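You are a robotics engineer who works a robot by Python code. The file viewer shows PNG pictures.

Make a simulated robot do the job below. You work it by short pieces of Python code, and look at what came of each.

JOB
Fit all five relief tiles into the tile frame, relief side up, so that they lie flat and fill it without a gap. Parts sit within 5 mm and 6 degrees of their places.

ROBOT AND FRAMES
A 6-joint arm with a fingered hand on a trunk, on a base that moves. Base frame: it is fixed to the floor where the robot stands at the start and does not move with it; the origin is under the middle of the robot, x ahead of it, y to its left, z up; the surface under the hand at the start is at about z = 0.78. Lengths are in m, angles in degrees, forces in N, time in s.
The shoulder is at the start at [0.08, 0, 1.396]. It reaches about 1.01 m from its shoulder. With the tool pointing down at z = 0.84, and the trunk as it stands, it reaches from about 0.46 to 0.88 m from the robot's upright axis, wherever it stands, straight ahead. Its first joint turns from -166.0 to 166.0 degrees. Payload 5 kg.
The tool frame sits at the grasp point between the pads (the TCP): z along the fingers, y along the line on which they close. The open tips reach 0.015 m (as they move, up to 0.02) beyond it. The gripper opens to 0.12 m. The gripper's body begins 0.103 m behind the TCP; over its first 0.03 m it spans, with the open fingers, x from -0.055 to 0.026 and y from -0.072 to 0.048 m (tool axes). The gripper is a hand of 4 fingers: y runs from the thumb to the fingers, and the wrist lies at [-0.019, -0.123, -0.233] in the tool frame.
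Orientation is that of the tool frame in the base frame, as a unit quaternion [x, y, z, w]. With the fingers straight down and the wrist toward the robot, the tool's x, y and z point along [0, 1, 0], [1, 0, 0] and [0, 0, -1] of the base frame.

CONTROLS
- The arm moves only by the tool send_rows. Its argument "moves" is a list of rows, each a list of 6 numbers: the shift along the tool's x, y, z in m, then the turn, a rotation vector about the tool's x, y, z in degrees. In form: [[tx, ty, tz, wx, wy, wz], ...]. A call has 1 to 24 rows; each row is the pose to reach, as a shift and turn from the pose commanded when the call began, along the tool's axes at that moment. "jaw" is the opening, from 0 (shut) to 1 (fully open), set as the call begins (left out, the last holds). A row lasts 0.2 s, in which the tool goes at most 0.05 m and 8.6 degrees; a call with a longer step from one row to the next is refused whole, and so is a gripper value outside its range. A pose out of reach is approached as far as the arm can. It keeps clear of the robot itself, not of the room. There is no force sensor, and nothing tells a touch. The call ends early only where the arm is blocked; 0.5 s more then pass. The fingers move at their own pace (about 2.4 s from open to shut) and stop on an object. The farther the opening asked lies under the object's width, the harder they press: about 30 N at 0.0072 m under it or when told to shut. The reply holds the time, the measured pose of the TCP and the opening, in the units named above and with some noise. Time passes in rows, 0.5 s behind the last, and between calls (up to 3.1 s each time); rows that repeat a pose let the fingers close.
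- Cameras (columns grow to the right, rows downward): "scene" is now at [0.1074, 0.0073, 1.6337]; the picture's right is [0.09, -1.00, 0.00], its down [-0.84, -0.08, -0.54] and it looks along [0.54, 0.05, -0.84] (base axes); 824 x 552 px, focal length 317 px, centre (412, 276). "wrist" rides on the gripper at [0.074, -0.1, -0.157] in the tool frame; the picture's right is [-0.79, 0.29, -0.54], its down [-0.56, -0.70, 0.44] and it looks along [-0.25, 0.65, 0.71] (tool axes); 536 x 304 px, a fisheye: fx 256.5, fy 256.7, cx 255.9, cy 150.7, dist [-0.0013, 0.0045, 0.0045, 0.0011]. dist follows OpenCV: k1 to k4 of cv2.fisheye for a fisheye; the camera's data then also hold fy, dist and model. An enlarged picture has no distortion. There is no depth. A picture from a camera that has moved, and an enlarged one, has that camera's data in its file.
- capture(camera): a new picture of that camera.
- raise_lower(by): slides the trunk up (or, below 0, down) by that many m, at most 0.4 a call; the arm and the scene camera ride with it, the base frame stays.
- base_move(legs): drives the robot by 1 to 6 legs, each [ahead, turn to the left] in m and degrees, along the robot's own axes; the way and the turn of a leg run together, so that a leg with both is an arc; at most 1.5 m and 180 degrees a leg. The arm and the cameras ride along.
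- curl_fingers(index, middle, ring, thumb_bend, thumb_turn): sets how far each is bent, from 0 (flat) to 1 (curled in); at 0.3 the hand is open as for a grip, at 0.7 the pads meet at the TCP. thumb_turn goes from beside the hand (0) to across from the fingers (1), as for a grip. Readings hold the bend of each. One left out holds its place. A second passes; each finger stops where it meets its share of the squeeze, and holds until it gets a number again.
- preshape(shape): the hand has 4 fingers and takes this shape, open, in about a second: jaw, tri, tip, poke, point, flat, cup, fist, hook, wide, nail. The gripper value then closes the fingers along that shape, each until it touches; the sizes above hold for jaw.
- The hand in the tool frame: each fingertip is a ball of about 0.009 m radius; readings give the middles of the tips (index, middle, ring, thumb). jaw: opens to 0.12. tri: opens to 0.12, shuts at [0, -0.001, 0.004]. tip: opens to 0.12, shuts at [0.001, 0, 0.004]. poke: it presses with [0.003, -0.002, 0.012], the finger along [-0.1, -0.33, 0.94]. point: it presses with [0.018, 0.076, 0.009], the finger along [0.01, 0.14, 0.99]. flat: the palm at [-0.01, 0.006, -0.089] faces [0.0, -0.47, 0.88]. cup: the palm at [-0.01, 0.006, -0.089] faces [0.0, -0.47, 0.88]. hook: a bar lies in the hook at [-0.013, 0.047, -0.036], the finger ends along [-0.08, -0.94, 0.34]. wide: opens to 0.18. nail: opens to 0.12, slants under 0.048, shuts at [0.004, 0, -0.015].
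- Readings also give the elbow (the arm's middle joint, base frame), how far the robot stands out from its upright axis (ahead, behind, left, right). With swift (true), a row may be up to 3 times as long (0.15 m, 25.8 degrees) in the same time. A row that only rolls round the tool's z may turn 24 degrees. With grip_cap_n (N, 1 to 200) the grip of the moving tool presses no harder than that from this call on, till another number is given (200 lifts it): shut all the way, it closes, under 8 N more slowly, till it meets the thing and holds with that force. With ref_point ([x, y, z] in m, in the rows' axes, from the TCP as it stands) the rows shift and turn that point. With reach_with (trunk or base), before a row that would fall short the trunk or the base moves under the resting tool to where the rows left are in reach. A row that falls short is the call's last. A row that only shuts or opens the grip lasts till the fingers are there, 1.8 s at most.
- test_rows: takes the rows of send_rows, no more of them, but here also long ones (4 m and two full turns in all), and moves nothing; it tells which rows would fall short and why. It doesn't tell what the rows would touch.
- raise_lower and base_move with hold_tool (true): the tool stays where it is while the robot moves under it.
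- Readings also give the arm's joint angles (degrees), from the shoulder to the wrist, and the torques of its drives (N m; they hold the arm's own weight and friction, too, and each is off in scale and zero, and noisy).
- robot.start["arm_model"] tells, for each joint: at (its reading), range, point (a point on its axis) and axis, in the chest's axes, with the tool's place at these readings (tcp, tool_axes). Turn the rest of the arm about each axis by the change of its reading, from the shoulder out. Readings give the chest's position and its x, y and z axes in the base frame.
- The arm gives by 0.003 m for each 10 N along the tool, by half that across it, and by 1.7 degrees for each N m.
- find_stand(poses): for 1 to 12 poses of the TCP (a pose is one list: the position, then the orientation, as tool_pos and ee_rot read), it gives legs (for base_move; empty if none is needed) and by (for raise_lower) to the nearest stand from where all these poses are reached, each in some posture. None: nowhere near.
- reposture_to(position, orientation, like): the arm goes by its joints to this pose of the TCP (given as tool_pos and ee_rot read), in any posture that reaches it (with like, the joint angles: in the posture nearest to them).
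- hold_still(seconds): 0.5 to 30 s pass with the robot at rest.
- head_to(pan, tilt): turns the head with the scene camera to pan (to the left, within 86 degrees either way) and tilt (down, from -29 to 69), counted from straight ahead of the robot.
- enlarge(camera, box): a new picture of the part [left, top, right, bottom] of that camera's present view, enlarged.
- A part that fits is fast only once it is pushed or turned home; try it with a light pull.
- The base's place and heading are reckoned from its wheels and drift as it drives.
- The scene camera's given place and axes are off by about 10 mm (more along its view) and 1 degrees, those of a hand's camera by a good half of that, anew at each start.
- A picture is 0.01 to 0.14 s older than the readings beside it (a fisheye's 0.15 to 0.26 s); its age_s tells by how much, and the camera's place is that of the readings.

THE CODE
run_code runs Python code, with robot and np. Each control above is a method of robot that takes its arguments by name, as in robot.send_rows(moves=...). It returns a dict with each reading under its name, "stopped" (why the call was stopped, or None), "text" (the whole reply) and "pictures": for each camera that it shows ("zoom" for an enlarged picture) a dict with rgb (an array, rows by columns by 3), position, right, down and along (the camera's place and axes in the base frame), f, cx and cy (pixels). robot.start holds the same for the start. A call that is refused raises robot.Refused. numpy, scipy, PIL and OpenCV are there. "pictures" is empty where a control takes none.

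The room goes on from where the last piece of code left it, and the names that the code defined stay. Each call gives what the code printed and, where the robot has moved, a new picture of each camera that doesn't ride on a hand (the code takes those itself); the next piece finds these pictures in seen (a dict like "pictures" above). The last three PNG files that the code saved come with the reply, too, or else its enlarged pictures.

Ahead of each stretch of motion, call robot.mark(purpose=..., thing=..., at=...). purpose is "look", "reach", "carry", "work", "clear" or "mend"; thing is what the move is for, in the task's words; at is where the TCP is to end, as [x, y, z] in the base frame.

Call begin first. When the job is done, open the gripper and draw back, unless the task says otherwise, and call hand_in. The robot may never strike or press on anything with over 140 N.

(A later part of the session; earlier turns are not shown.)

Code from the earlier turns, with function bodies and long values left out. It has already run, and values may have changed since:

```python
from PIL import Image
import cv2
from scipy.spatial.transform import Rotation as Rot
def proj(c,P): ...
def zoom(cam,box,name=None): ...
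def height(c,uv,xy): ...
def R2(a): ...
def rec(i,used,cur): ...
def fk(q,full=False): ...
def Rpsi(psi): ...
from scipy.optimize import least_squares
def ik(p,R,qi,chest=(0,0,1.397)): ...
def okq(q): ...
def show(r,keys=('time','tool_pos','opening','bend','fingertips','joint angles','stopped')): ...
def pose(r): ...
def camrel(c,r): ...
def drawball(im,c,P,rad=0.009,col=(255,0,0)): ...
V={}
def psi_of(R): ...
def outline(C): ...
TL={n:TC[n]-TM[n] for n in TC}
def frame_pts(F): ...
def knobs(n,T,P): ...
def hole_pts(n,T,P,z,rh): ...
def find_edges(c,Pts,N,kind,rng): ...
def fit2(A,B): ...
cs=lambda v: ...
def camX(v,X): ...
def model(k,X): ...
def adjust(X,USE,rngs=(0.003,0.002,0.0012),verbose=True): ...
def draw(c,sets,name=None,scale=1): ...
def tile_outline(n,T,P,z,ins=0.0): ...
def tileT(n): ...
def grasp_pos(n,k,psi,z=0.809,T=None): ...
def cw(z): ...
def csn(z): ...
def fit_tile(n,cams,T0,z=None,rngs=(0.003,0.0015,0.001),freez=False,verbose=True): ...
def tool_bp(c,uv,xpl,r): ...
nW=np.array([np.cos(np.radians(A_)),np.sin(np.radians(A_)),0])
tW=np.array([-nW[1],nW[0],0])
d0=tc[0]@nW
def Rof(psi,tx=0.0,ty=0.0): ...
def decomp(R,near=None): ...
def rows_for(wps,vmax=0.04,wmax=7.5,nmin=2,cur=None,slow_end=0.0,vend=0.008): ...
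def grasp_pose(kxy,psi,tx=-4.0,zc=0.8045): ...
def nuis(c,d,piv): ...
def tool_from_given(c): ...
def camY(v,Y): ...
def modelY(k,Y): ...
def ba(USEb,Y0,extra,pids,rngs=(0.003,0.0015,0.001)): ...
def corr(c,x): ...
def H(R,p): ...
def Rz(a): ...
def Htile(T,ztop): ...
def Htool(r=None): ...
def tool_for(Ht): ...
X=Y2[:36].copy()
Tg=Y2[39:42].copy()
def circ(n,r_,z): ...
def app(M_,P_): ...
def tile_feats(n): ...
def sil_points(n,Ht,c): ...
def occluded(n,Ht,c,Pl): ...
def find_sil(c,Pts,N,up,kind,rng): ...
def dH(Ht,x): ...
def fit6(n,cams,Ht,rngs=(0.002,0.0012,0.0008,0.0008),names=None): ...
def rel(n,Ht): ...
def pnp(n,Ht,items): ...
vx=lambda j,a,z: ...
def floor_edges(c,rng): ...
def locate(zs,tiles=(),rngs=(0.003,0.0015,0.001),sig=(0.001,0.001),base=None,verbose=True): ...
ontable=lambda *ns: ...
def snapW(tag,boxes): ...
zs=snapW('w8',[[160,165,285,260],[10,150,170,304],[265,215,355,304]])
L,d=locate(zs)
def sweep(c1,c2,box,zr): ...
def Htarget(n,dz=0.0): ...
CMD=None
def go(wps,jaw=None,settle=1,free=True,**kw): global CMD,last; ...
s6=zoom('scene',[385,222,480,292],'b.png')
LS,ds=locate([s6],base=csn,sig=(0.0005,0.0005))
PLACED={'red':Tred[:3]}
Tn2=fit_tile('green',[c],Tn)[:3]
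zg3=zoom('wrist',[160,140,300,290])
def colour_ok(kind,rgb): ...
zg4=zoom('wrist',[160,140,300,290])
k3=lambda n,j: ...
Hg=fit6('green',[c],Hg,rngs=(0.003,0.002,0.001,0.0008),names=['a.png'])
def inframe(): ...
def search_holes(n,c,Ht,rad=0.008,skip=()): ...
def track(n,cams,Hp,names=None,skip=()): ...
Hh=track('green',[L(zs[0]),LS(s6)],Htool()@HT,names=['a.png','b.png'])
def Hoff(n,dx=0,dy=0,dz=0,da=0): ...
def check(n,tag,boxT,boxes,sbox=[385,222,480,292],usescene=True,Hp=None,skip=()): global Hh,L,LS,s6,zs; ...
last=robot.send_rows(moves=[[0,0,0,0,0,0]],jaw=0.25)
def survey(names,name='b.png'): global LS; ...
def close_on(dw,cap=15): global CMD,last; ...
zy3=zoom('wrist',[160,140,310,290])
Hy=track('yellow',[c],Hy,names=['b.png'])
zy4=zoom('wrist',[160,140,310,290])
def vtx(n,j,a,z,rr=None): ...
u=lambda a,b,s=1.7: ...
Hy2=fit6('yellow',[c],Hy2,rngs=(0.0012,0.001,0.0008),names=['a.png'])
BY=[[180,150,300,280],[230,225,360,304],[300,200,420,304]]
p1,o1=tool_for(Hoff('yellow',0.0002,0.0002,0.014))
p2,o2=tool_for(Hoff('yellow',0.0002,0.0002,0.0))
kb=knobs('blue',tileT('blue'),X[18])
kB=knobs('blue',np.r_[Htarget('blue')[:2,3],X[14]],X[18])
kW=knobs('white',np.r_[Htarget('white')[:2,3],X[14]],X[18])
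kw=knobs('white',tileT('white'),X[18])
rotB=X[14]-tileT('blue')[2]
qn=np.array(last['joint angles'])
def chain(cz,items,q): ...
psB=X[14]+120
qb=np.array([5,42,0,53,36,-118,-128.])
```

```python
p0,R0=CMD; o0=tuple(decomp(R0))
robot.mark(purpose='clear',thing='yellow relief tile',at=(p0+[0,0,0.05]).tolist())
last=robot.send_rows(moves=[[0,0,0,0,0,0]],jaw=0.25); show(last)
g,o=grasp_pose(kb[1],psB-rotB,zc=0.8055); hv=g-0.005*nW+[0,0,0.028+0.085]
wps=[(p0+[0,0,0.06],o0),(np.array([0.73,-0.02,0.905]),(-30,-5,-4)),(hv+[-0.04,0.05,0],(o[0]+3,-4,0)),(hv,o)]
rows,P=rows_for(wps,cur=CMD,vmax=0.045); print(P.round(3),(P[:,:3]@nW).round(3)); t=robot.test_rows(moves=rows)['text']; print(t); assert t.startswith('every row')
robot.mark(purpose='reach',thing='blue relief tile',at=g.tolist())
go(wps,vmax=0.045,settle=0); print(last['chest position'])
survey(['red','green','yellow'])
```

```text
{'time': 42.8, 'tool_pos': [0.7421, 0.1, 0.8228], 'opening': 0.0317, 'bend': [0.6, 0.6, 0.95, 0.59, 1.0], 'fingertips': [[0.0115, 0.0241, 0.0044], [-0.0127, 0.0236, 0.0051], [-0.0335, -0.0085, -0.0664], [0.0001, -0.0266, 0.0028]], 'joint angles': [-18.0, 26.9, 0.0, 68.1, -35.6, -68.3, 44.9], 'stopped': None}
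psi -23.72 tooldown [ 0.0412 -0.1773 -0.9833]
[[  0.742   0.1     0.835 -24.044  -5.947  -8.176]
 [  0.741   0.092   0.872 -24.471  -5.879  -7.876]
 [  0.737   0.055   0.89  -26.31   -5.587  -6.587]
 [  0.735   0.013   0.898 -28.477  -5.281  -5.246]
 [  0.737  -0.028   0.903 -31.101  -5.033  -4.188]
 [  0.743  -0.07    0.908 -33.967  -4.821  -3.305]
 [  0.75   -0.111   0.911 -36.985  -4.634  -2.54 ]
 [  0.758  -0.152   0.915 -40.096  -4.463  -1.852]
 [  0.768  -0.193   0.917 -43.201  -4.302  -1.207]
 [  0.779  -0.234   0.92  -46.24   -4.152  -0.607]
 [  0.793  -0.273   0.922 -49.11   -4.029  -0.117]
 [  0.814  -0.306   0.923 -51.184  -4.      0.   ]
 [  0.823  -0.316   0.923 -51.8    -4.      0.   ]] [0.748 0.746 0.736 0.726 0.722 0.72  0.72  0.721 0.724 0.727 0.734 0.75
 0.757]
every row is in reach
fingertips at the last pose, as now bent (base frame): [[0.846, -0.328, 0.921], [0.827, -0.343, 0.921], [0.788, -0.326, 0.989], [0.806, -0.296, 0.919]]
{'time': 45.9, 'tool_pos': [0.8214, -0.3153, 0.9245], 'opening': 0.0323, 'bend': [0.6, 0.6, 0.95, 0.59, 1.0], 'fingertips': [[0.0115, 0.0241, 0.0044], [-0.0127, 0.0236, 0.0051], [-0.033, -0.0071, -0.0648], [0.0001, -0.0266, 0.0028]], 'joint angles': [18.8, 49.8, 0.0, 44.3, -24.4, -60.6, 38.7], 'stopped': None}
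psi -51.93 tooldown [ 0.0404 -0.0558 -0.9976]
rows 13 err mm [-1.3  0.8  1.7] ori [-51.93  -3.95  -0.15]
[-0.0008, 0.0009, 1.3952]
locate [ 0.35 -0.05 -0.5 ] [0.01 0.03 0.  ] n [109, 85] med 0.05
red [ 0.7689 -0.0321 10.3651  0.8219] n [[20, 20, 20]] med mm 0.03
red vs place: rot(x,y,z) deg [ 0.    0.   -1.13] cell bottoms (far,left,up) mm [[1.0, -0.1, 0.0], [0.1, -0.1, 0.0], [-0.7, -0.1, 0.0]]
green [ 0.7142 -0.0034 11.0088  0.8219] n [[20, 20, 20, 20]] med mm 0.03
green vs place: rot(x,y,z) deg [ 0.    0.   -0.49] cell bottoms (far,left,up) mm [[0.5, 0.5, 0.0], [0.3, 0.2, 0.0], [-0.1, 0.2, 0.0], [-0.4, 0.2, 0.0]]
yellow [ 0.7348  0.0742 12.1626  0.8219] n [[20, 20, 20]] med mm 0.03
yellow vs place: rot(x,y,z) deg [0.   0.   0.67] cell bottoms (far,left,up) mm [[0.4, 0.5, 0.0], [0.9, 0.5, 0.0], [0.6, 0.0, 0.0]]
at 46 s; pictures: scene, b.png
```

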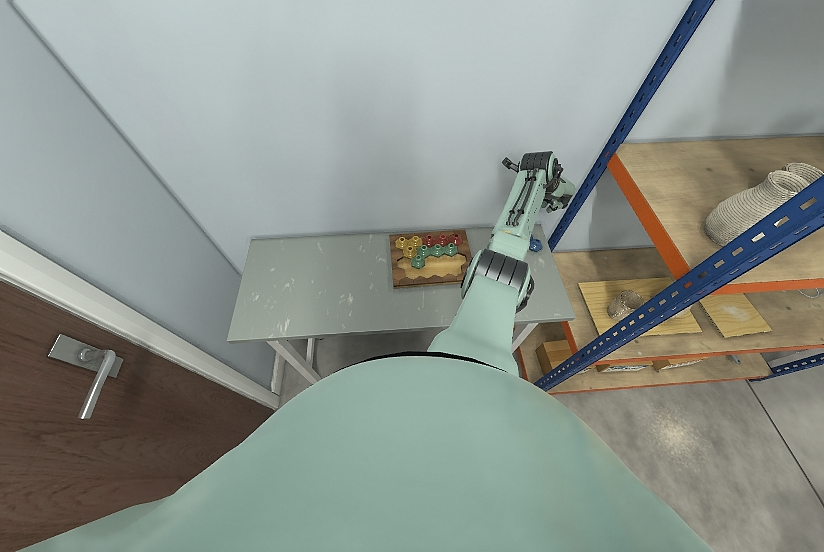

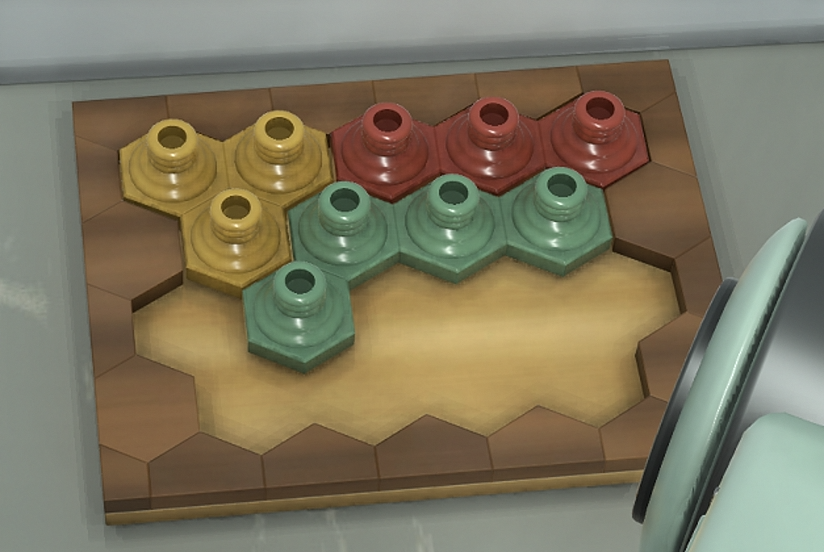

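```python
last=robot.raise_lower(by=-0.085); show(last); print(last['chest position']); CMD=pose(last)
zb1=zoom('wrist',[160,150,310,304]); c=cw(zb1)
Hb=track('blue',[c],Htile(tileT('blue'),X[19]),names=['a.png']); print(Hb[:3,3],Rot.from_matrix(Hb[:3,:3]).as_euler('xyz',degrees=True).round(2),tileT('blue'))
Image.fromarray(cv2.resize(robot.capture(camera='wrist')['pictures']['wrist']['rgb'],None,fx=2,fy=2)).save('c.png')
```

```text
{'time': 47.5, 'tool_pos': [0.8229, -0.3155, 0.8406], 'opening': 0.0323, 'bend': [0.6, 0.6, 0.95, 0.59, 1.0], 'fingertips': [[0.0115, 0.0241, 0.0044], [-0.0127, 0.0236, 0.0051], [-0.033, -0.0071, -0.0648], [0.0001, -0.0266, 0.0028]], 'joint angles': [18.8, 49.6, 0.0, 44.5, -24.5, -60.5, 38.8], 'stopped': None}
psi -51.79 tooldown [ 0.0456 -0.0583 -0.9973]
[-0.0003, 0.0009, 1.3115]
holes [3]
pnp res 0.2
fit6 n [60, 81] med mm 0.05
[ 0.80557605 -0.29354821  0.81184266] [  -0.      0.1  -171.67] [   0.80643101   -0.29643282 -171.80034008]
at 47 s; pictures: scene, a.png, c.png
```

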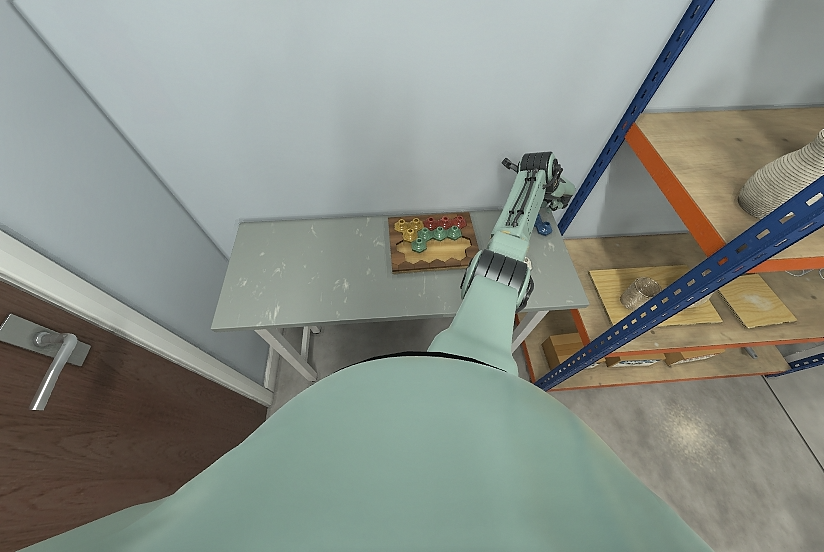

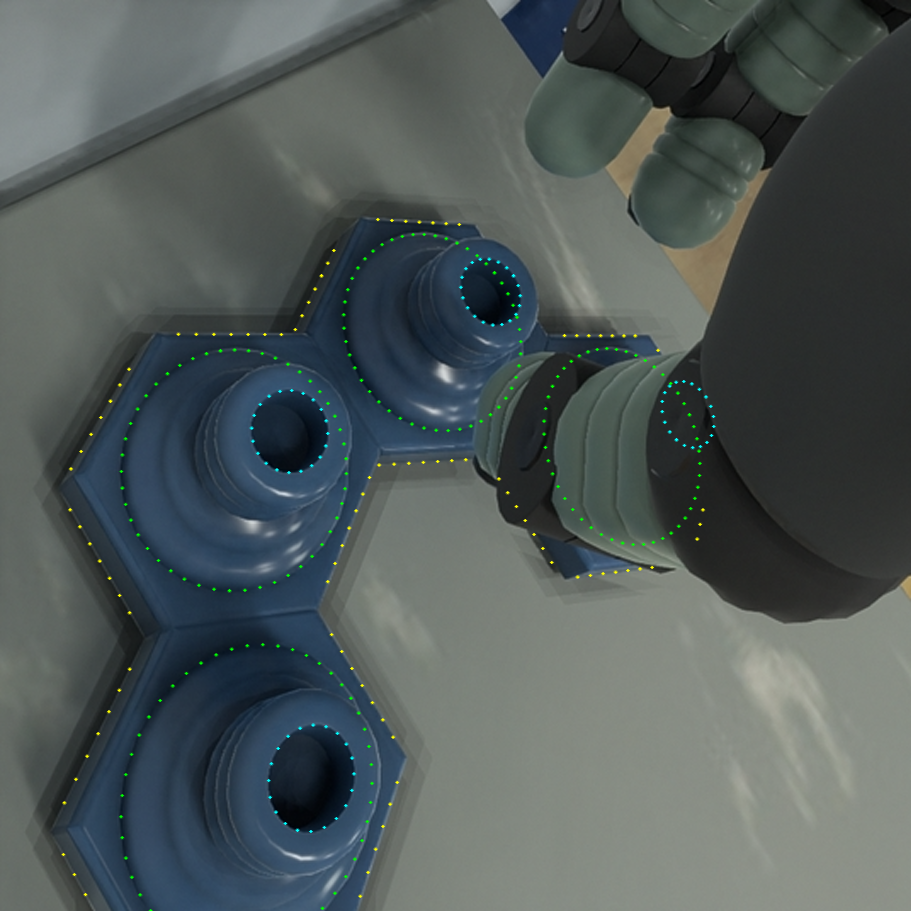

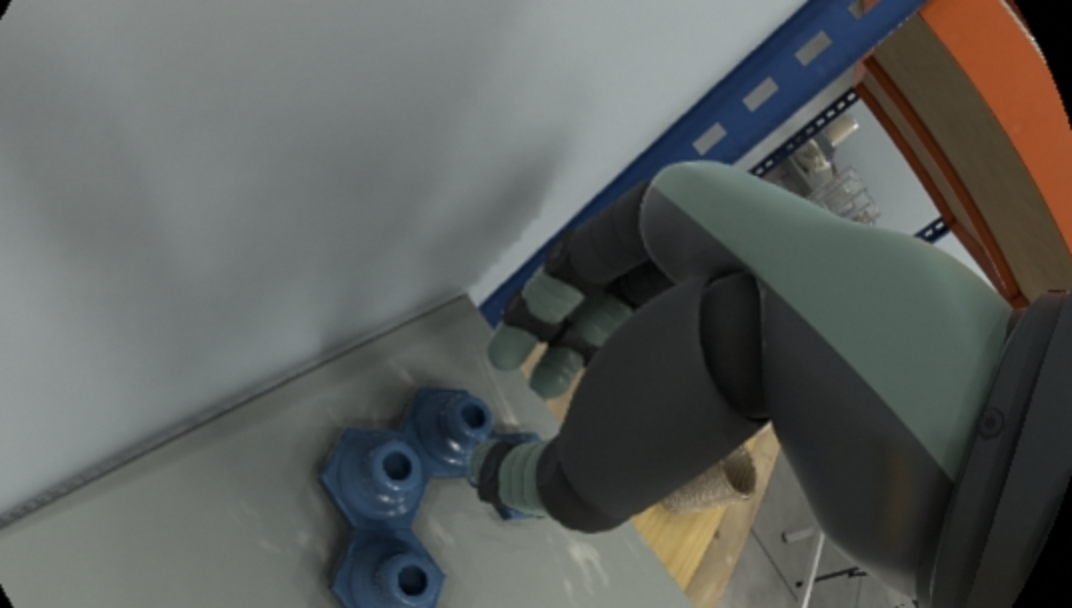

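```python
kn=app(Hb,np.array([k3('blue',1)]))[0]; g,o=grasp_pose(kn[:2],psB-(X[14]+171.67),zc=0.8068); print(g,o)
robot.mark(purpose='reach',thing='blue relief tile',at=g.tolist())
go([(g+[0,0,0.02],o),(g+[0,0,0.012],o),(g,o)],vmax=0.009,settle=2)
zb2=zoom('wrist',[160,150,310,304]); c=cw(zb2)
Hb=track('blue',[c],Hb,names=['a.png']); print(Hb[:3,3],Rot.from_matrix(Hb[:3,:3]).as_euler('xyz',degrees=True).round(2))
print('knob tops in tool',app(np.linalg.inv(Htool())@Hb,np.c_[TL['blue']*X[18],np.zeros(4)]).round(4))
```

```text
[ 0.82682064 -0.31232188  0.81105465] (np.float64(-51.66999999999999), -4.0, 0.0)
{'time': 49.5, 'tool_pos': [0.8259, -0.3124, 0.8095], 'opening': 0.0289, 'bend': [0.6, 0.6, 0.95, 0.61, 1.0], 'fingertips': [[0.0115, 0.0241, 0.0044], [-0.0127, 0.0236, 0.0051], [-0.033, -0.0071, -0.0648], [0.0001, -0.0251, 0.0037]], 'joint angles': [18.4, 51.4, 0.0, 36.1, -26.5, -54.6, 42.6], 'stopped': None}
psi -51.78 tooldown [ 0.043  -0.057  -0.9974]
rows 8 err mm [-0.9 -0.1 -1.6] ori [-51.79  -4.1   -0.08]
holes [3]
pnp res 0.2
fit6 n [51, 38] med mm 0.10
[ 0.80597255 -0.29507097  0.81166163] [   0.54   -2.7  -173.09]
knob tops in tool [[-0.0442  0.0021 -0.0033]
 [-0.0001  0.003  -0.0013]
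 [ 0.0229 -0.0347 -0.0036]
 [ 0.0017 -0.0733 -0.0079]]
at 49 s; pictures: scene, a.png
```

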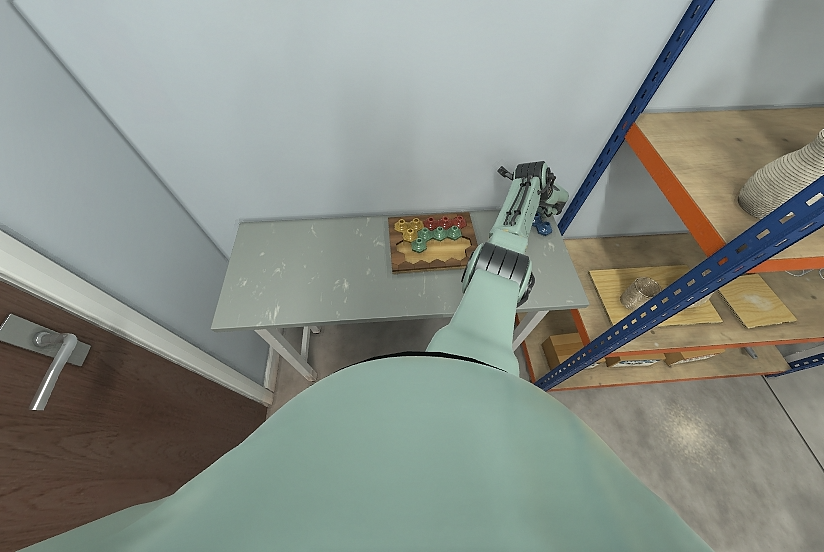

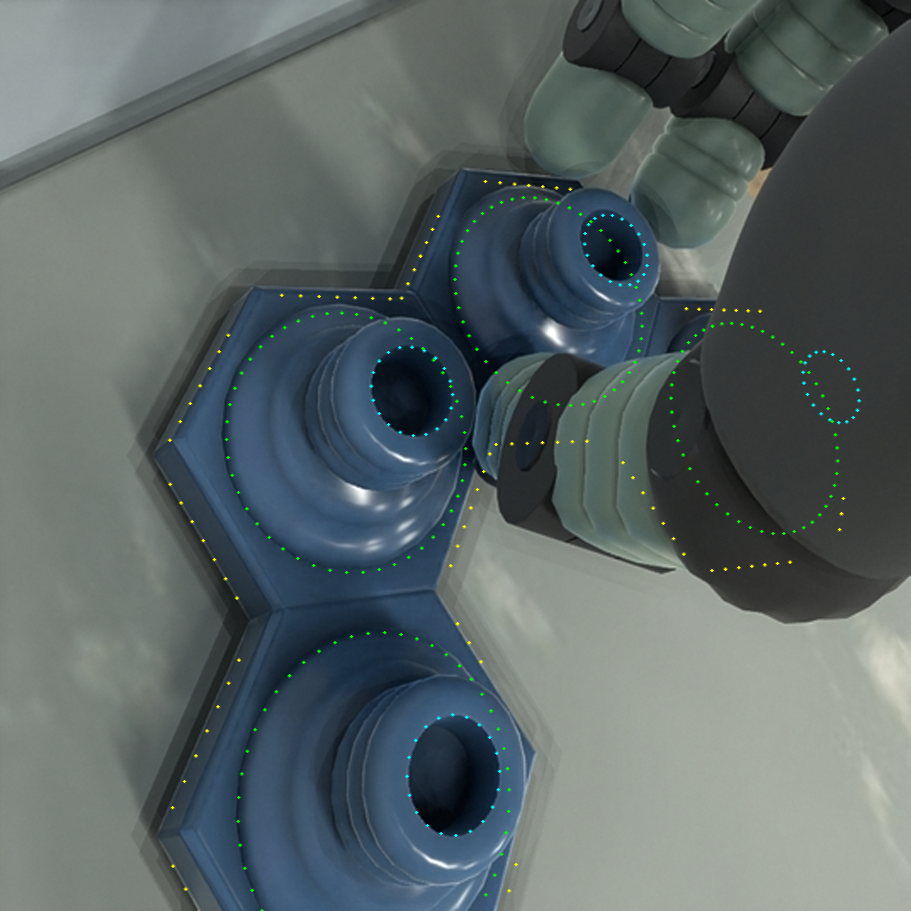

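```python
def fit6q(n,cams,Ht,rngs):
    import io,contextlib
    b=io.StringIO()
    with contextlib.redirect_stdout(b): Hn=fit6(n,cams,Ht,rngs=rngs)
    return Hn
def score(n,cams,Ht):
    hp,hn=tile_feats(n)['hole']; s_=0
    for c in cams:
        cc=dict(c); cc['up']=Ht[:3,2]; sp,sn=sil_points(n,Ht,c); keep=~occluded(n,Ht,c,sp); sp=sp[keep]; sn=sn[keep]
        for P_,E in ((hp,find_edges(cc,app(Ht,hp),hn@Ht[:3,:3].T,n,0.001)),(sp,find_sil(c,app(Ht,sp),sn@Ht[:3,:3].T,Ht[:3,2],n,0.001))):
            if len(E): r_=((proj(c,app(Ht,P_[E[:,0].astype(int)]))-E[:,1:3])*E[:,3:5]).sum(1)/E[:,5]; s_+=np.exp(-(r_/0.0003)**2).sum()
    return s_
def track(n,cams,Hp,names=None,skip=(),tilts=(0,)):
    it=[search_holes(n,c,Hp,skip=skip) for c in cams]; items=sum(it,[]); cand=[]
    for ta in tilts:
      for tb in tilts:
        for sg in ((0.003,0.5) if ta==0 and tb==0 else (0.003,)):
            H0=dH(Hp,np.r_[0,0,0,np.radians([ta,tb]),0])
            def res(x): return np.concatenate([(proj(c,app(dH(H0,x),np.array([P_])))[0]-u_) for c,P_,u_ in items]+[x[:3]/0.005,x[3:5]/sg,x[5:]/0.1])
            H1=dH(H0,least_squares(res,np.zeros(6),x_scale=[1e-3]*3+[0.02]*3).x)
            H1=fit6q(n,cams,H1,(0.0015,0.001,0.0008)); cand.append((score(n,cams,H1),H1))
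    cand.sort(key=lambda t:-t[0]); print('holes',[len(i) for i in it],'scores',[round(t[0]) for t in cand])
    return fit6(n,cams,cand[0][1],rngs=(0.0008,),names=names)
Hb=track('blue',[c],Htile([0.8056,-0.2935,-171.67],0.811)); print(Hb[:3,3],Rot.from_matrix(Hb[:3,:3]).as_euler('xyz',degrees=True).round(2))
kt=app(np.linalg.inv(Htool())@Hb,np.array([k3('blue',1)]))[0]; print('knob top in tool',kt.round(4))
dw=pose(last)[1]@(kt-np.array([0.0003,0.0008,-0.0004])); print(dw); assert np.abs(dw).max()<0.004
close_on(dw*0.8)
last=robot.send_rows(moves=[[0,0,0,0,0,0]]); show(last)
zb3=zoom('wrist',[160,150,310,304]); c=cw(zb3)
Hb=track('blue',[c],Hb,names=['b.png']); print(Hb[:3,3],Rot.from_matrix(Hb[:3,:3]).as_euler('xyz',degrees=True).round(2))
HT=np.linalg.inv(Htool())@Hb; print('knob top in tool',app(HT,np.array([k3('blue',1)])).round(4))
```

```text
holes [3] scores [98, 57]
fit6 n [60, 58] med mm 0.05
[ 0.80649107 -0.29516501  0.81099309] [  -0.01   -0.2  -171.89]
knob top in tool [ 0.0009  0.0033 -0.0012]
[ 0.00193779 -0.00152117  0.00096951]
{'time': 50.3, 'tool_pos': [0.8281, -0.3139, 0.8122], 'opening': 0.0141, 'bend': [0.65, 0.66, 0.95, 0.64, 1.0], 'fingertips': [[0.011, 0.0152, 0.0048], [-0.0107, 0.0144, 0.0051], [-0.033, -0.0071, -0.0648], [0.0005, -0.019, 0.0035]], 'joint angles': [18.4, 52.0, 0.0, 35.0, -26.7, -54.1, 42.8], 'stopped': None}
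psi -51.78 tooldown [ 0.0437 -0.0589 -0.9973]
{'time': 51.0, 'tool_pos': [0.8277, -0.3139, 0.812], 'opening': 0.0119, 'bend': [0.67, 0.67, 0.98, 0.66, 1.0], 'fingertips': [[0.0119, 0.0131, 0.0046], [-0.0115, 0.0144, 0.0045], [-0.0335, -0.0083, -0.0706], [-0.0001, -0.017, 0.0036]], 'joint angles': [18.4, 51.9, 0.0, 35.1, -26.8, -54.2, 42.9], 'stopped': None}
psi -51.78 tooldown [ 0.0437 -0.0589 -0.9973]
holes [3] scores [95, 54]
fit6 n [60, 66] med mm 0.05
[ 0.80605064 -0.29423106  0.80979556] [   0.32    0.18 -172.11]
knob top in tool [[ 0.0005 -0.0003  0.002 ]]
at 51 s; pictures: scene, b.png
```

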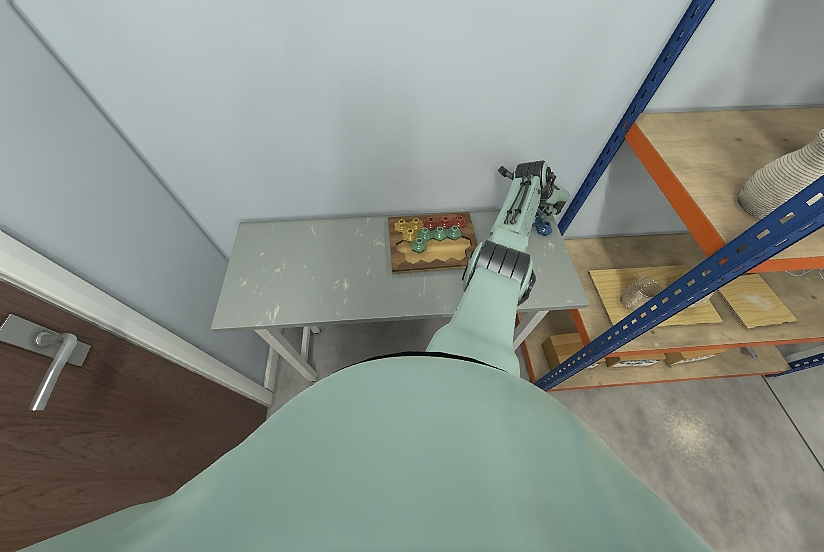

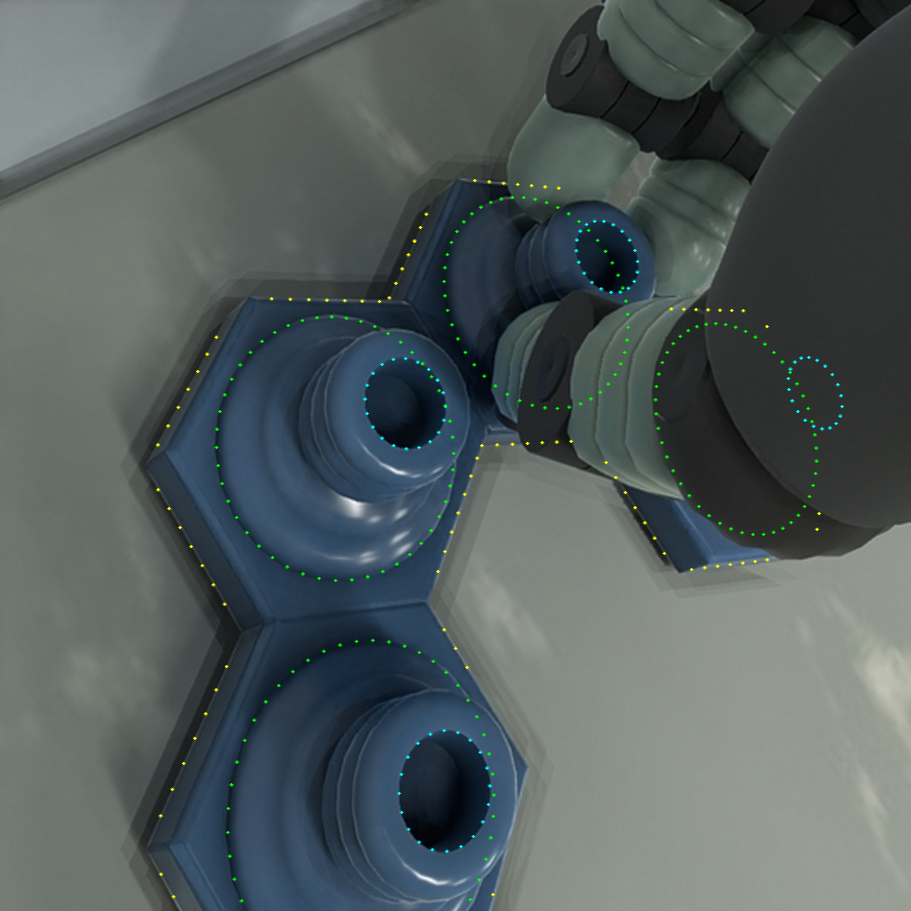

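```python
def in_tool(z,Ht,n,j):
    p,R=tool_from_given(z); return (R.T@(app(Ht,np.array([k3(n,j)]))[0]-p)*1000).round(1)
Hg3=track('green',[cw(zg3)],Htile(Tn2,X[19]))
print('green',in_tool(zg3,Hg3,'green',1)); print('green lifted',in_tool(zg4,Hg,'green',1))
print('yellow',in_tool(zy3,Hy,'yellow',0),'lifted',in_tool(zy4,Hy2,'yellow',0))
print('blue',in_tool(zb3,Hb,'blue',1))
Hr4=track('red',[cw(V['w4_red'])],Htile(Tg,X[19])); print('red',in_tool(V['w4_red'],Hr4,'red',1))
```

```text
holes [3] scores [92, 92]
fit6 n [60, 58] med mm 0.08
green [2.7 0.5 0.3]
green lifted [2.2 0.7 1. ]
yellow [-0.   0.1  0.2] lifted [-2.6  1.   2.2]
blue [2.4 0.3 0.2]
holes [2] scores [76, 76]
fit6 n [40, 43] med mm 0.04
red [ 3.6 -1.1 -1.6]
at 51 s; pictures: none, as the robot has not moved
```

```python
robot.mark(purpose='carry',thing='blue relief tile',at=tool_for(Htarget('blue'))[0].tolist())
last=robot.raise_lower(by=0.094); show(last); print(last['chest position']); CMD=pose(last)
zb4=zoom('wrist',[160,150,310,304]); c=cw(zb4)
Hb2=track('blue',[c],Htool()@HT,names=['a.png'],tilts=(0,-4,4)); print(Hb2[:3,3],Rot.from_matrix(Hb2[:3,:3]).as_euler('xyz',degrees=True).round(2),in_tool(zb4,Hb2,'blue',1))
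HT=np.linalg.inv(Htool())@Hb2
pt,ot=tool_for(Htarget('blue',0.022)); print(pt,ot)
```

```text
{'time': 52.7, 'tool_pos': [0.8274, -0.3136, 0.9039], 'opening': 0.0098, 'bend': [0.66, 0.68, 1.0, 0.66, 1.0], 'fingertips': [[0.0119, 0.0131, 0.0046], [-0.0108, 0.0127, 0.0032], [-0.0334, -0.0047, -0.078], [0.0003, -0.0164, 0.0045]], 'joint angles': [18.5, 52.0, 0.0, 35.1, -26.2, -54.3, 42.5], 'stopped': None}
psi -51.94 tooldown [ 0.0429 -0.0507 -0.9978]
[0.0002, -0.0006, 1.4049]
holes [3] scores [104, 104, 104, 104, 59, 59, 50, 47, 46, 35]
fit6 n [56, 62] med mm 0.05
[ 0.80659871 -0.29673887  0.9026665 ] [  -2.04    5.5  -171.29] [1.7 0.7 0.7]
[0.63575785 0.05136788 0.8441478 ] (np.float64(130.94665995602864), np.float64(-2.8820219929936295), np.float64(-5.65764979115216))
at 53 s; pictures: scene, a.png
```

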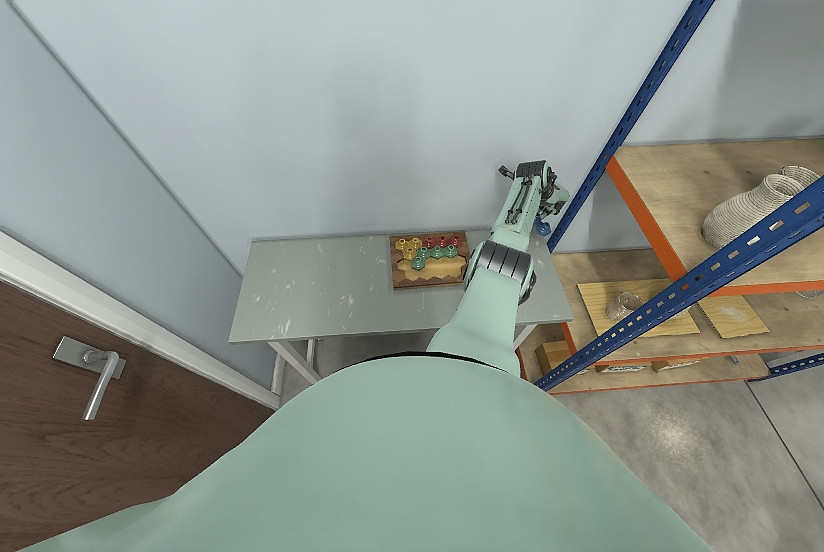

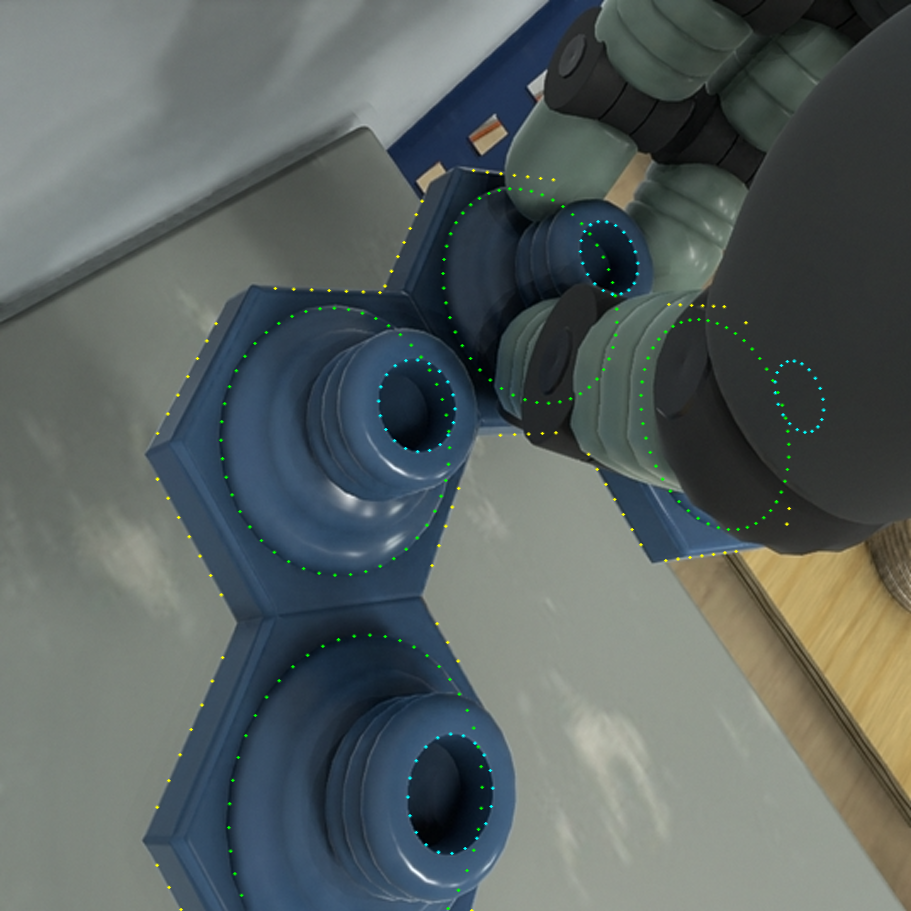

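```python
HP={'idxPIP':([0.011,0.053,-0.028],0.012),'midPIP':([-0.011,0.06,-0.028],0.012),'knuckle':([0.017,0.038,-0.09],0.014),'edge':([-0.048,0.038,-0.09],0.014),'cam':([0.074,-0.1,-0.157],0.03),'wrist':([-0.019,-0.123,-0.233],0.085)}
def audit(P,n=None,cz=1.405):
    q=np.array(last['joint angles'])
    for w_ in P:
        R=Rof(*w_[3:]); q,e=ik(w_[:3],R,q,chest=(0,0,cz))
        wall=min(d0-(w_[:3]+R@np.array(p))@nW-r_ for p,r_ in HP.values()); shelf=min((w_[:3]+R@np.array(p))@tW-r_ for p,r_ in HP.values())+0.585
        s_=''
        if n:
            ob=app(H(R,w_[:3])@HT,tile_outline(n,[0,0,0],X[18],-0.032)); s_='tile low %.3f wall %.3f'%(ob[:,2].min(),(d0-ob@nW).min())
            kk=np.vstack([knobs(m,T,X[18]) for m,T in PLACED.items()]); s_+=' to knobs %.3f'%(np.linalg.norm(ob[:,None,:2]-kk[None],axis=2).min()-0.0105)
        print(w_.round(3)[:4],q.round(0)[[0,1,3,4,5,6]],'ok' if okq(q) and e<0.002 else 'BAD','wall %.3f shelf %.3f'%(wall,shelf),s_)
wps=[(np.array([0.76,-0.27,0.895]),(-28,-4,-1)),(np.array([0.66,-0.10,0.875]),(58,-3.5,-3.5)),(pt+[-0.012,-0.006,0.022],(ot[0]-3,ot[1],ot[2])),(pt+[-0.001,0,0.012],ot),(pt,ot)]
rows,P=rows_for(wps,cur=CMD,vmax=0.035,wmax=11,slow_end=0.006,vend=0.006); print(len(rows)); audit(P,'blue'); print(robot.test_rows(moves=rows)['text'])
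```

```text
21
[  0.819  -0.308   0.903 -48.787] [ 19.  48.  43. -23. -56.  37.] ok wall 0.016 shelf 0.075 tile low 0.864 wall 0.034 to knobs 0.141
[  0.792  -0.291   0.899 -39.347] [ 20.  40.  58. -15. -59.  22.] ok wall 0.033 shelf 0.095 tile low 0.861 wall 0.058 to knobs 0.136
[  0.77   -0.271   0.896 -28.728] [ 21.  34.  67.  -6. -61.   8.] ok wall 0.046 shelf 0.117 tile low 0.858 wall 0.078 to knobs 0.124
[  0.753  -0.25    0.893 -18.055] [ 22.  31.  73.   2. -63.  -5.] ok wall 0.056 shelf 0.141 tile low 0.856 wall 0.092 to knobs 0.117
[ 0.738 -0.229  0.89  -7.381] [ 23.  28.  77.  10. -65. -17.] ok wall 0.065 shelf 0.167 tile low 0.853 wall 0.102 to knobs 0.109
[ 0.724 -0.208  0.888  3.293] [ 24.  27.  79.  17. -68. -29.] ok wall 0.071 shelf 0.176 tile low 0.851 wall 0.111 to knobs 0.099
[ 0.711 -0.187  0.885 13.967] [ 25.  26.  80.  24. -72. -40.] ok wall 0.078 shelf 0.174 tile low 0.849 wall 0.117 to knobs 0.090
[ 0.699 -0.166  0.883 24.642] [ 25.  26.  80.  29. -77. -50.] ok wall 0.086 shelf 0.174 tile low 0.847 wall 0.118 to knobs 0.073
[ 0.688 -0.145  0.88  35.316] [ 25.  26.  79.  33. -81. -59.] ok wall 0.096 shelf 0.174 tile low 0.845 wall 0.120 to knobs 0.060
[ 0.677 -0.123  0.878 45.99 ] [ 24.  26.  78.  37. -86. -68.] ok wall 0.106 shelf 0.177 tile low 0.843 wall 0.120 to knobs 0.046
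[ 0.667 -0.102  0.876 56.665] [ 23.  27.  76.  39. -91. -76.] ok wall 0.110 shelf 0.183 tile low 0.841 wall 0.119 to knobs 0.033
[ 0.659 -0.08   0.874 67.339] [ 21.  29.  74.  41. -96. -83.] ok wall 0.116 shelf 0.192 tile low 0.840 wall 0.119 to knobs 0.015
[ 0.651 -0.058  0.873 78.013] [  19.   30.   71.   41. -100.  -91.] ok wall 0.122 shelf 0.204 tile low 0.839 wall 0.120 to knobs 0.007
[ 0.644 -0.036  0.871 88.687] [  17.   32.   68.   41. -104.  -98.] ok wall 0.129 shelf 0.221 tile low 0.837 wall 0.122 to knobs 0.007
[ 0.639 -0.014  0.87  99.361] [  14.   34.   64.   40. -108. -106.] ok wall 0.107 shelf 0.242 tile low 0.836 wall 0.125 to knobs 0.008
[  0.634   0.008   0.868 110.034] [  11.   36.   61.   39. -111. -114.] ok wall 0.084 shelf 0.267 tile low 0.835 wall 0.125 to knobs -0.002
[  0.629   0.03    0.866 120.708] [   8.   38.   56.   37. -113. -121.] ok wall 0.062 shelf 0.296 tile low 0.833 wall 0.127 to knobs -0.005
[  0.63    0.049   0.86  129.686] [   5.   41.   50.   34. -114. -129.] ok wall 0.040 shelf 0.322 tile low 0.828 wall 0.125 to knobs 0.009
[  0.635   0.051   0.852 130.927] [   5.   43.   45.   33. -112. -132.] ok wall 0.032 shelf 0.325 tile low 0.819 wall 0.119 to knobs 0.011
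[  0.636   0.051   0.846 130.947] [   5.   43.   43.   33. -111. -133.] ok wall 0.031 shelf 0.325 tile low 0.814 wall 0.118 to knobs 0.011
[  0.636   0.051   0.844 130.947] [   5.   43.   42.   32. -110. -133.] ok wall 0.031 shelf 0.325 tile low 0.812 wall 0.118 to knobs 0.011
would fall short: row 18, 19, 20, 21 (row 18: joint 5 at its end (1 is at the shoulder); short by 0.007 m and 128.0 degrees; another posture of the arm reaches the last pose; with reach_with the robot looks for a place from which the rows are in reach)
fingertips at the last pose, as now bent (base frame): [[0.617, 0.054, 0.838], [0.635, 0.069, 0.841], [0.66, 0.061, 0.924], [0.646, 0.04, 0.838]]
at 53 s; pictures: scene
```

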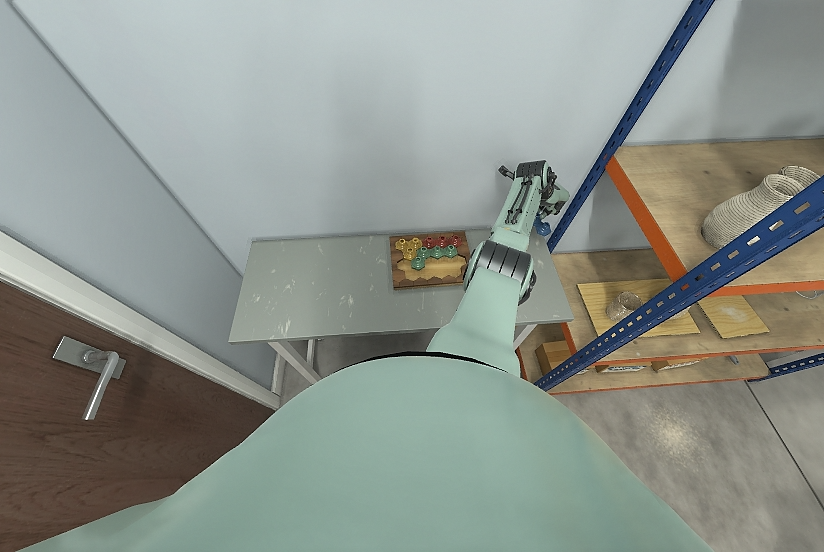

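```python
_rows_for=rows_for
def rows_for(*a,**k):
    rows,P=_rows_for(*a,**k); prev=np.zeros(3)
    for r_ in rows:
        v=np.array(r_[3:]); m=np.linalg.norm(v)
        if m>90:
            alt=v*(m-360)/m
            if np.linalg.norm(alt-prev)<np.linalg.norm(v-prev): v=alt
        r_[3:]=[float(x) for x in v]; prev=v
    return rows,P
wps=[(np.array([0.76,-0.27,0.895]),(-28,-4,-1)),(np.array([0.66,-0.10,0.875]),(58,-3.5,-3.5)),(pt+[-0.006,-0.008,0.019],(ot[0]-4,ot[1],ot[2])),(pt+[-0.001,0,0.011],ot),(pt,ot)]
rows,P=rows_for(wps,cur=CMD,vmax=0.035,wmax=11,slow_end=0.006,vend=0.006); print(len(rows),np.round(rows[-7:],3)); audit(P[-8:],'blue'); print(robot.test_rows(moves=rows)['text'])
```

```text
21 [[   0.037   -0.349    0.013   -5.78     7.348 -149.388]
 [   0.047   -0.369    0.013   -6.71     8.316 -159.875]
 [   0.058   -0.389    0.015   -7.721    9.416 -170.347]
 [   0.068   -0.406    0.017   -8.672   10.55  -179.79 ]
 [   0.073   -0.408    0.026   -8.818   10.872 -182.096]
 [   0.074   -0.409    0.031   -8.821   10.879 -182.148]
 [   0.074   -0.409    0.033   -8.821   10.879 -182.148]]
[ 0.647 -0.039  0.87  87.31 ] [  17.   32.   67.   41. -103.  -98.] ok wall 0.126 shelf 0.218 tile low 0.836 wall 0.119 to knobs 0.005
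[ 0.643 -0.017  0.868 97.879] [  15.   34.   64.   40. -107. -105.] ok wall 0.107 shelf 0.238 tile low 0.835 wall 0.121 to knobs 0.007
[  0.638   0.005   0.866 108.449] [  12.   36.   60.   39. -110. -113.] ok wall 0.084 shelf 0.262 tile low 0.833 wall 0.121 to knobs -0.006
[  0.634   0.027   0.864 119.019] [   8.   38.   55.   37. -112. -121.] ok wall 0.061 shelf 0.290 tile low 0.831 wall 0.122 to knobs 0.001
[  0.632   0.047   0.86  128.566] [   5.   41.   50.   34. -113. -129.] ok wall 0.040 shelf 0.318 tile low 0.828 wall 0.124 to knobs 0.005
[  0.635   0.051   0.851 130.895] [   5.   43.   45.   33. -112. -132.] ok wall 0.032 shelf 0.325 tile low 0.819 wall 0.119 to knobs 0.011
[  0.636   0.051   0.846 130.947] [   5.   43.   43.   33. -111. -133.] ok wall 0.031 shelf 0.325 tile low 0.814 wall 0.118 to knobs 0.011
[  0.636   0.051   0.844 130.947] [   5.   43.   42.   32. -110. -133.] ok wall 0.031 shelf 0.325 tile low 0.812 wall 0.118 to knobs 0.011
every row is in reach
fingertips at the last pose, as now bent (base frame): [[0.617, 0.054, 0.838], [0.635, 0.069, 0.841], [0.66, 0.061, 0.924], [0.646, 0.04, 0.838]]
at 53 s; pictures: scene
```

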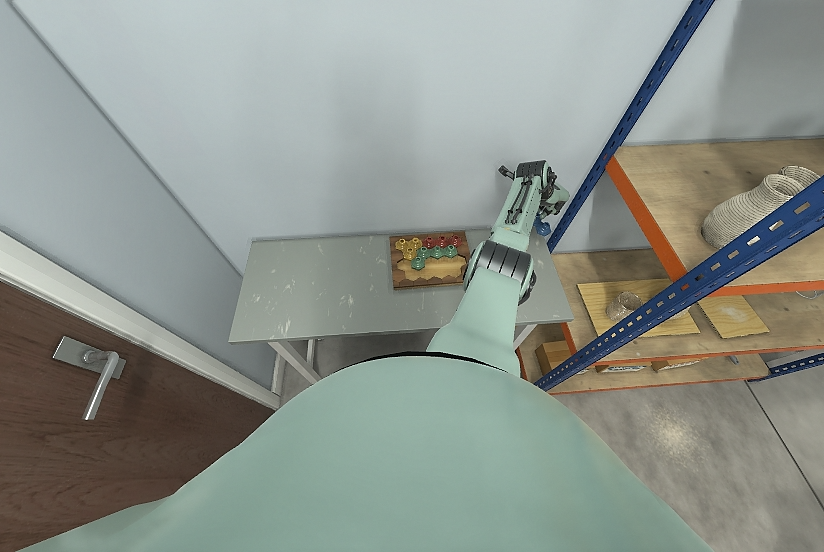

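```python
rows2=rows+[rows[-1]]*2
last=robot.send_rows(moves=rows2,swift=True); show(last); CMD=pose(last); print((CMD[0]-P[-1,:3]).round(4),decomp(CMD[1]))
def check(n,tag,boxT,boxes,sbox=[385,222,480,292],usescene=True,Hp=None,skip=(),tilts=(0,)):
    global Hh,L,LS,zs,s6
    zs=snapW(tag,[boxT]+boxes); s6=zoom('scene',sbox)
    L,d=locate(zs,tiles=inframe()); LS,ds=locate([s6],base=csn,sig=(0.001,0.0005),tiles=inframe())
    if Hp is None: Hp=Htool()@HT
    Hh=track(n,[L(zs[0])]+([LS(s6)] if usescene else []),Hp,names=['a.png','b.png'],skip=skip,tilts=tilts); rel(n,Hh)
BB=[[60,150,210,304],[150,70,290,190]]
check('blue','w14',[160,150,310,304],BB,sbox=[380,222,475,300])
Image.fromarray(cv2.resize(robot.capture(camera='wrist')['pictures']['wrist']['rgb'],None,fx=2,fy=2)).save('c.png')
```

```text
{'time': 57.7, 'tool_pos': [0.6344, 0.0509, 0.8423], 'opening': 0.0097, 'bend': [0.66, 0.68, 1.0, 0.66, 1.0], 'fingertips': [[0.0119, 0.0131, 0.0046], [-0.0108, 0.0127, 0.0032], [-0.0334, -0.0047, -0.078], [0.0003, -0.0164, 0.0045]], 'joint angles': [4.6, 43.2, 0.0, 42.6, 32.1, -110.3, -133.0], 'stopped': None}
psi 131.42 tooldown [ 0.0443  0.0978 -0.9942]
[-0.0014 -0.0005 -0.0018] [131.30020962  -2.54136703  -5.61546048]
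locate [-0.42 -0.4   2.46] [-0.02  0.03 -0.03] n [8, 26, 20, 4, 8, 16] med 0.32
locate [-0.12 -0.02  0.33] [ 0.  0. -0.] n [9, 12, 11] med 0.17
holes [3, 0] scores [92, 91]
fit6 n [56, 37, 9, 16] med mm 0.05
blue vs place: rot(x,y,z) deg [ 0.05  0.67 -1.55] cell bottoms (far,left,up) mm [[-2.0, -2.9, 21.8], [-2.5, -1.8, 22.2], [-3.7, -1.8, 22.2], [-4.4, -2.8, 21.8]]
at 58 s; pictures: scene, a.png, b.png, c.png
```

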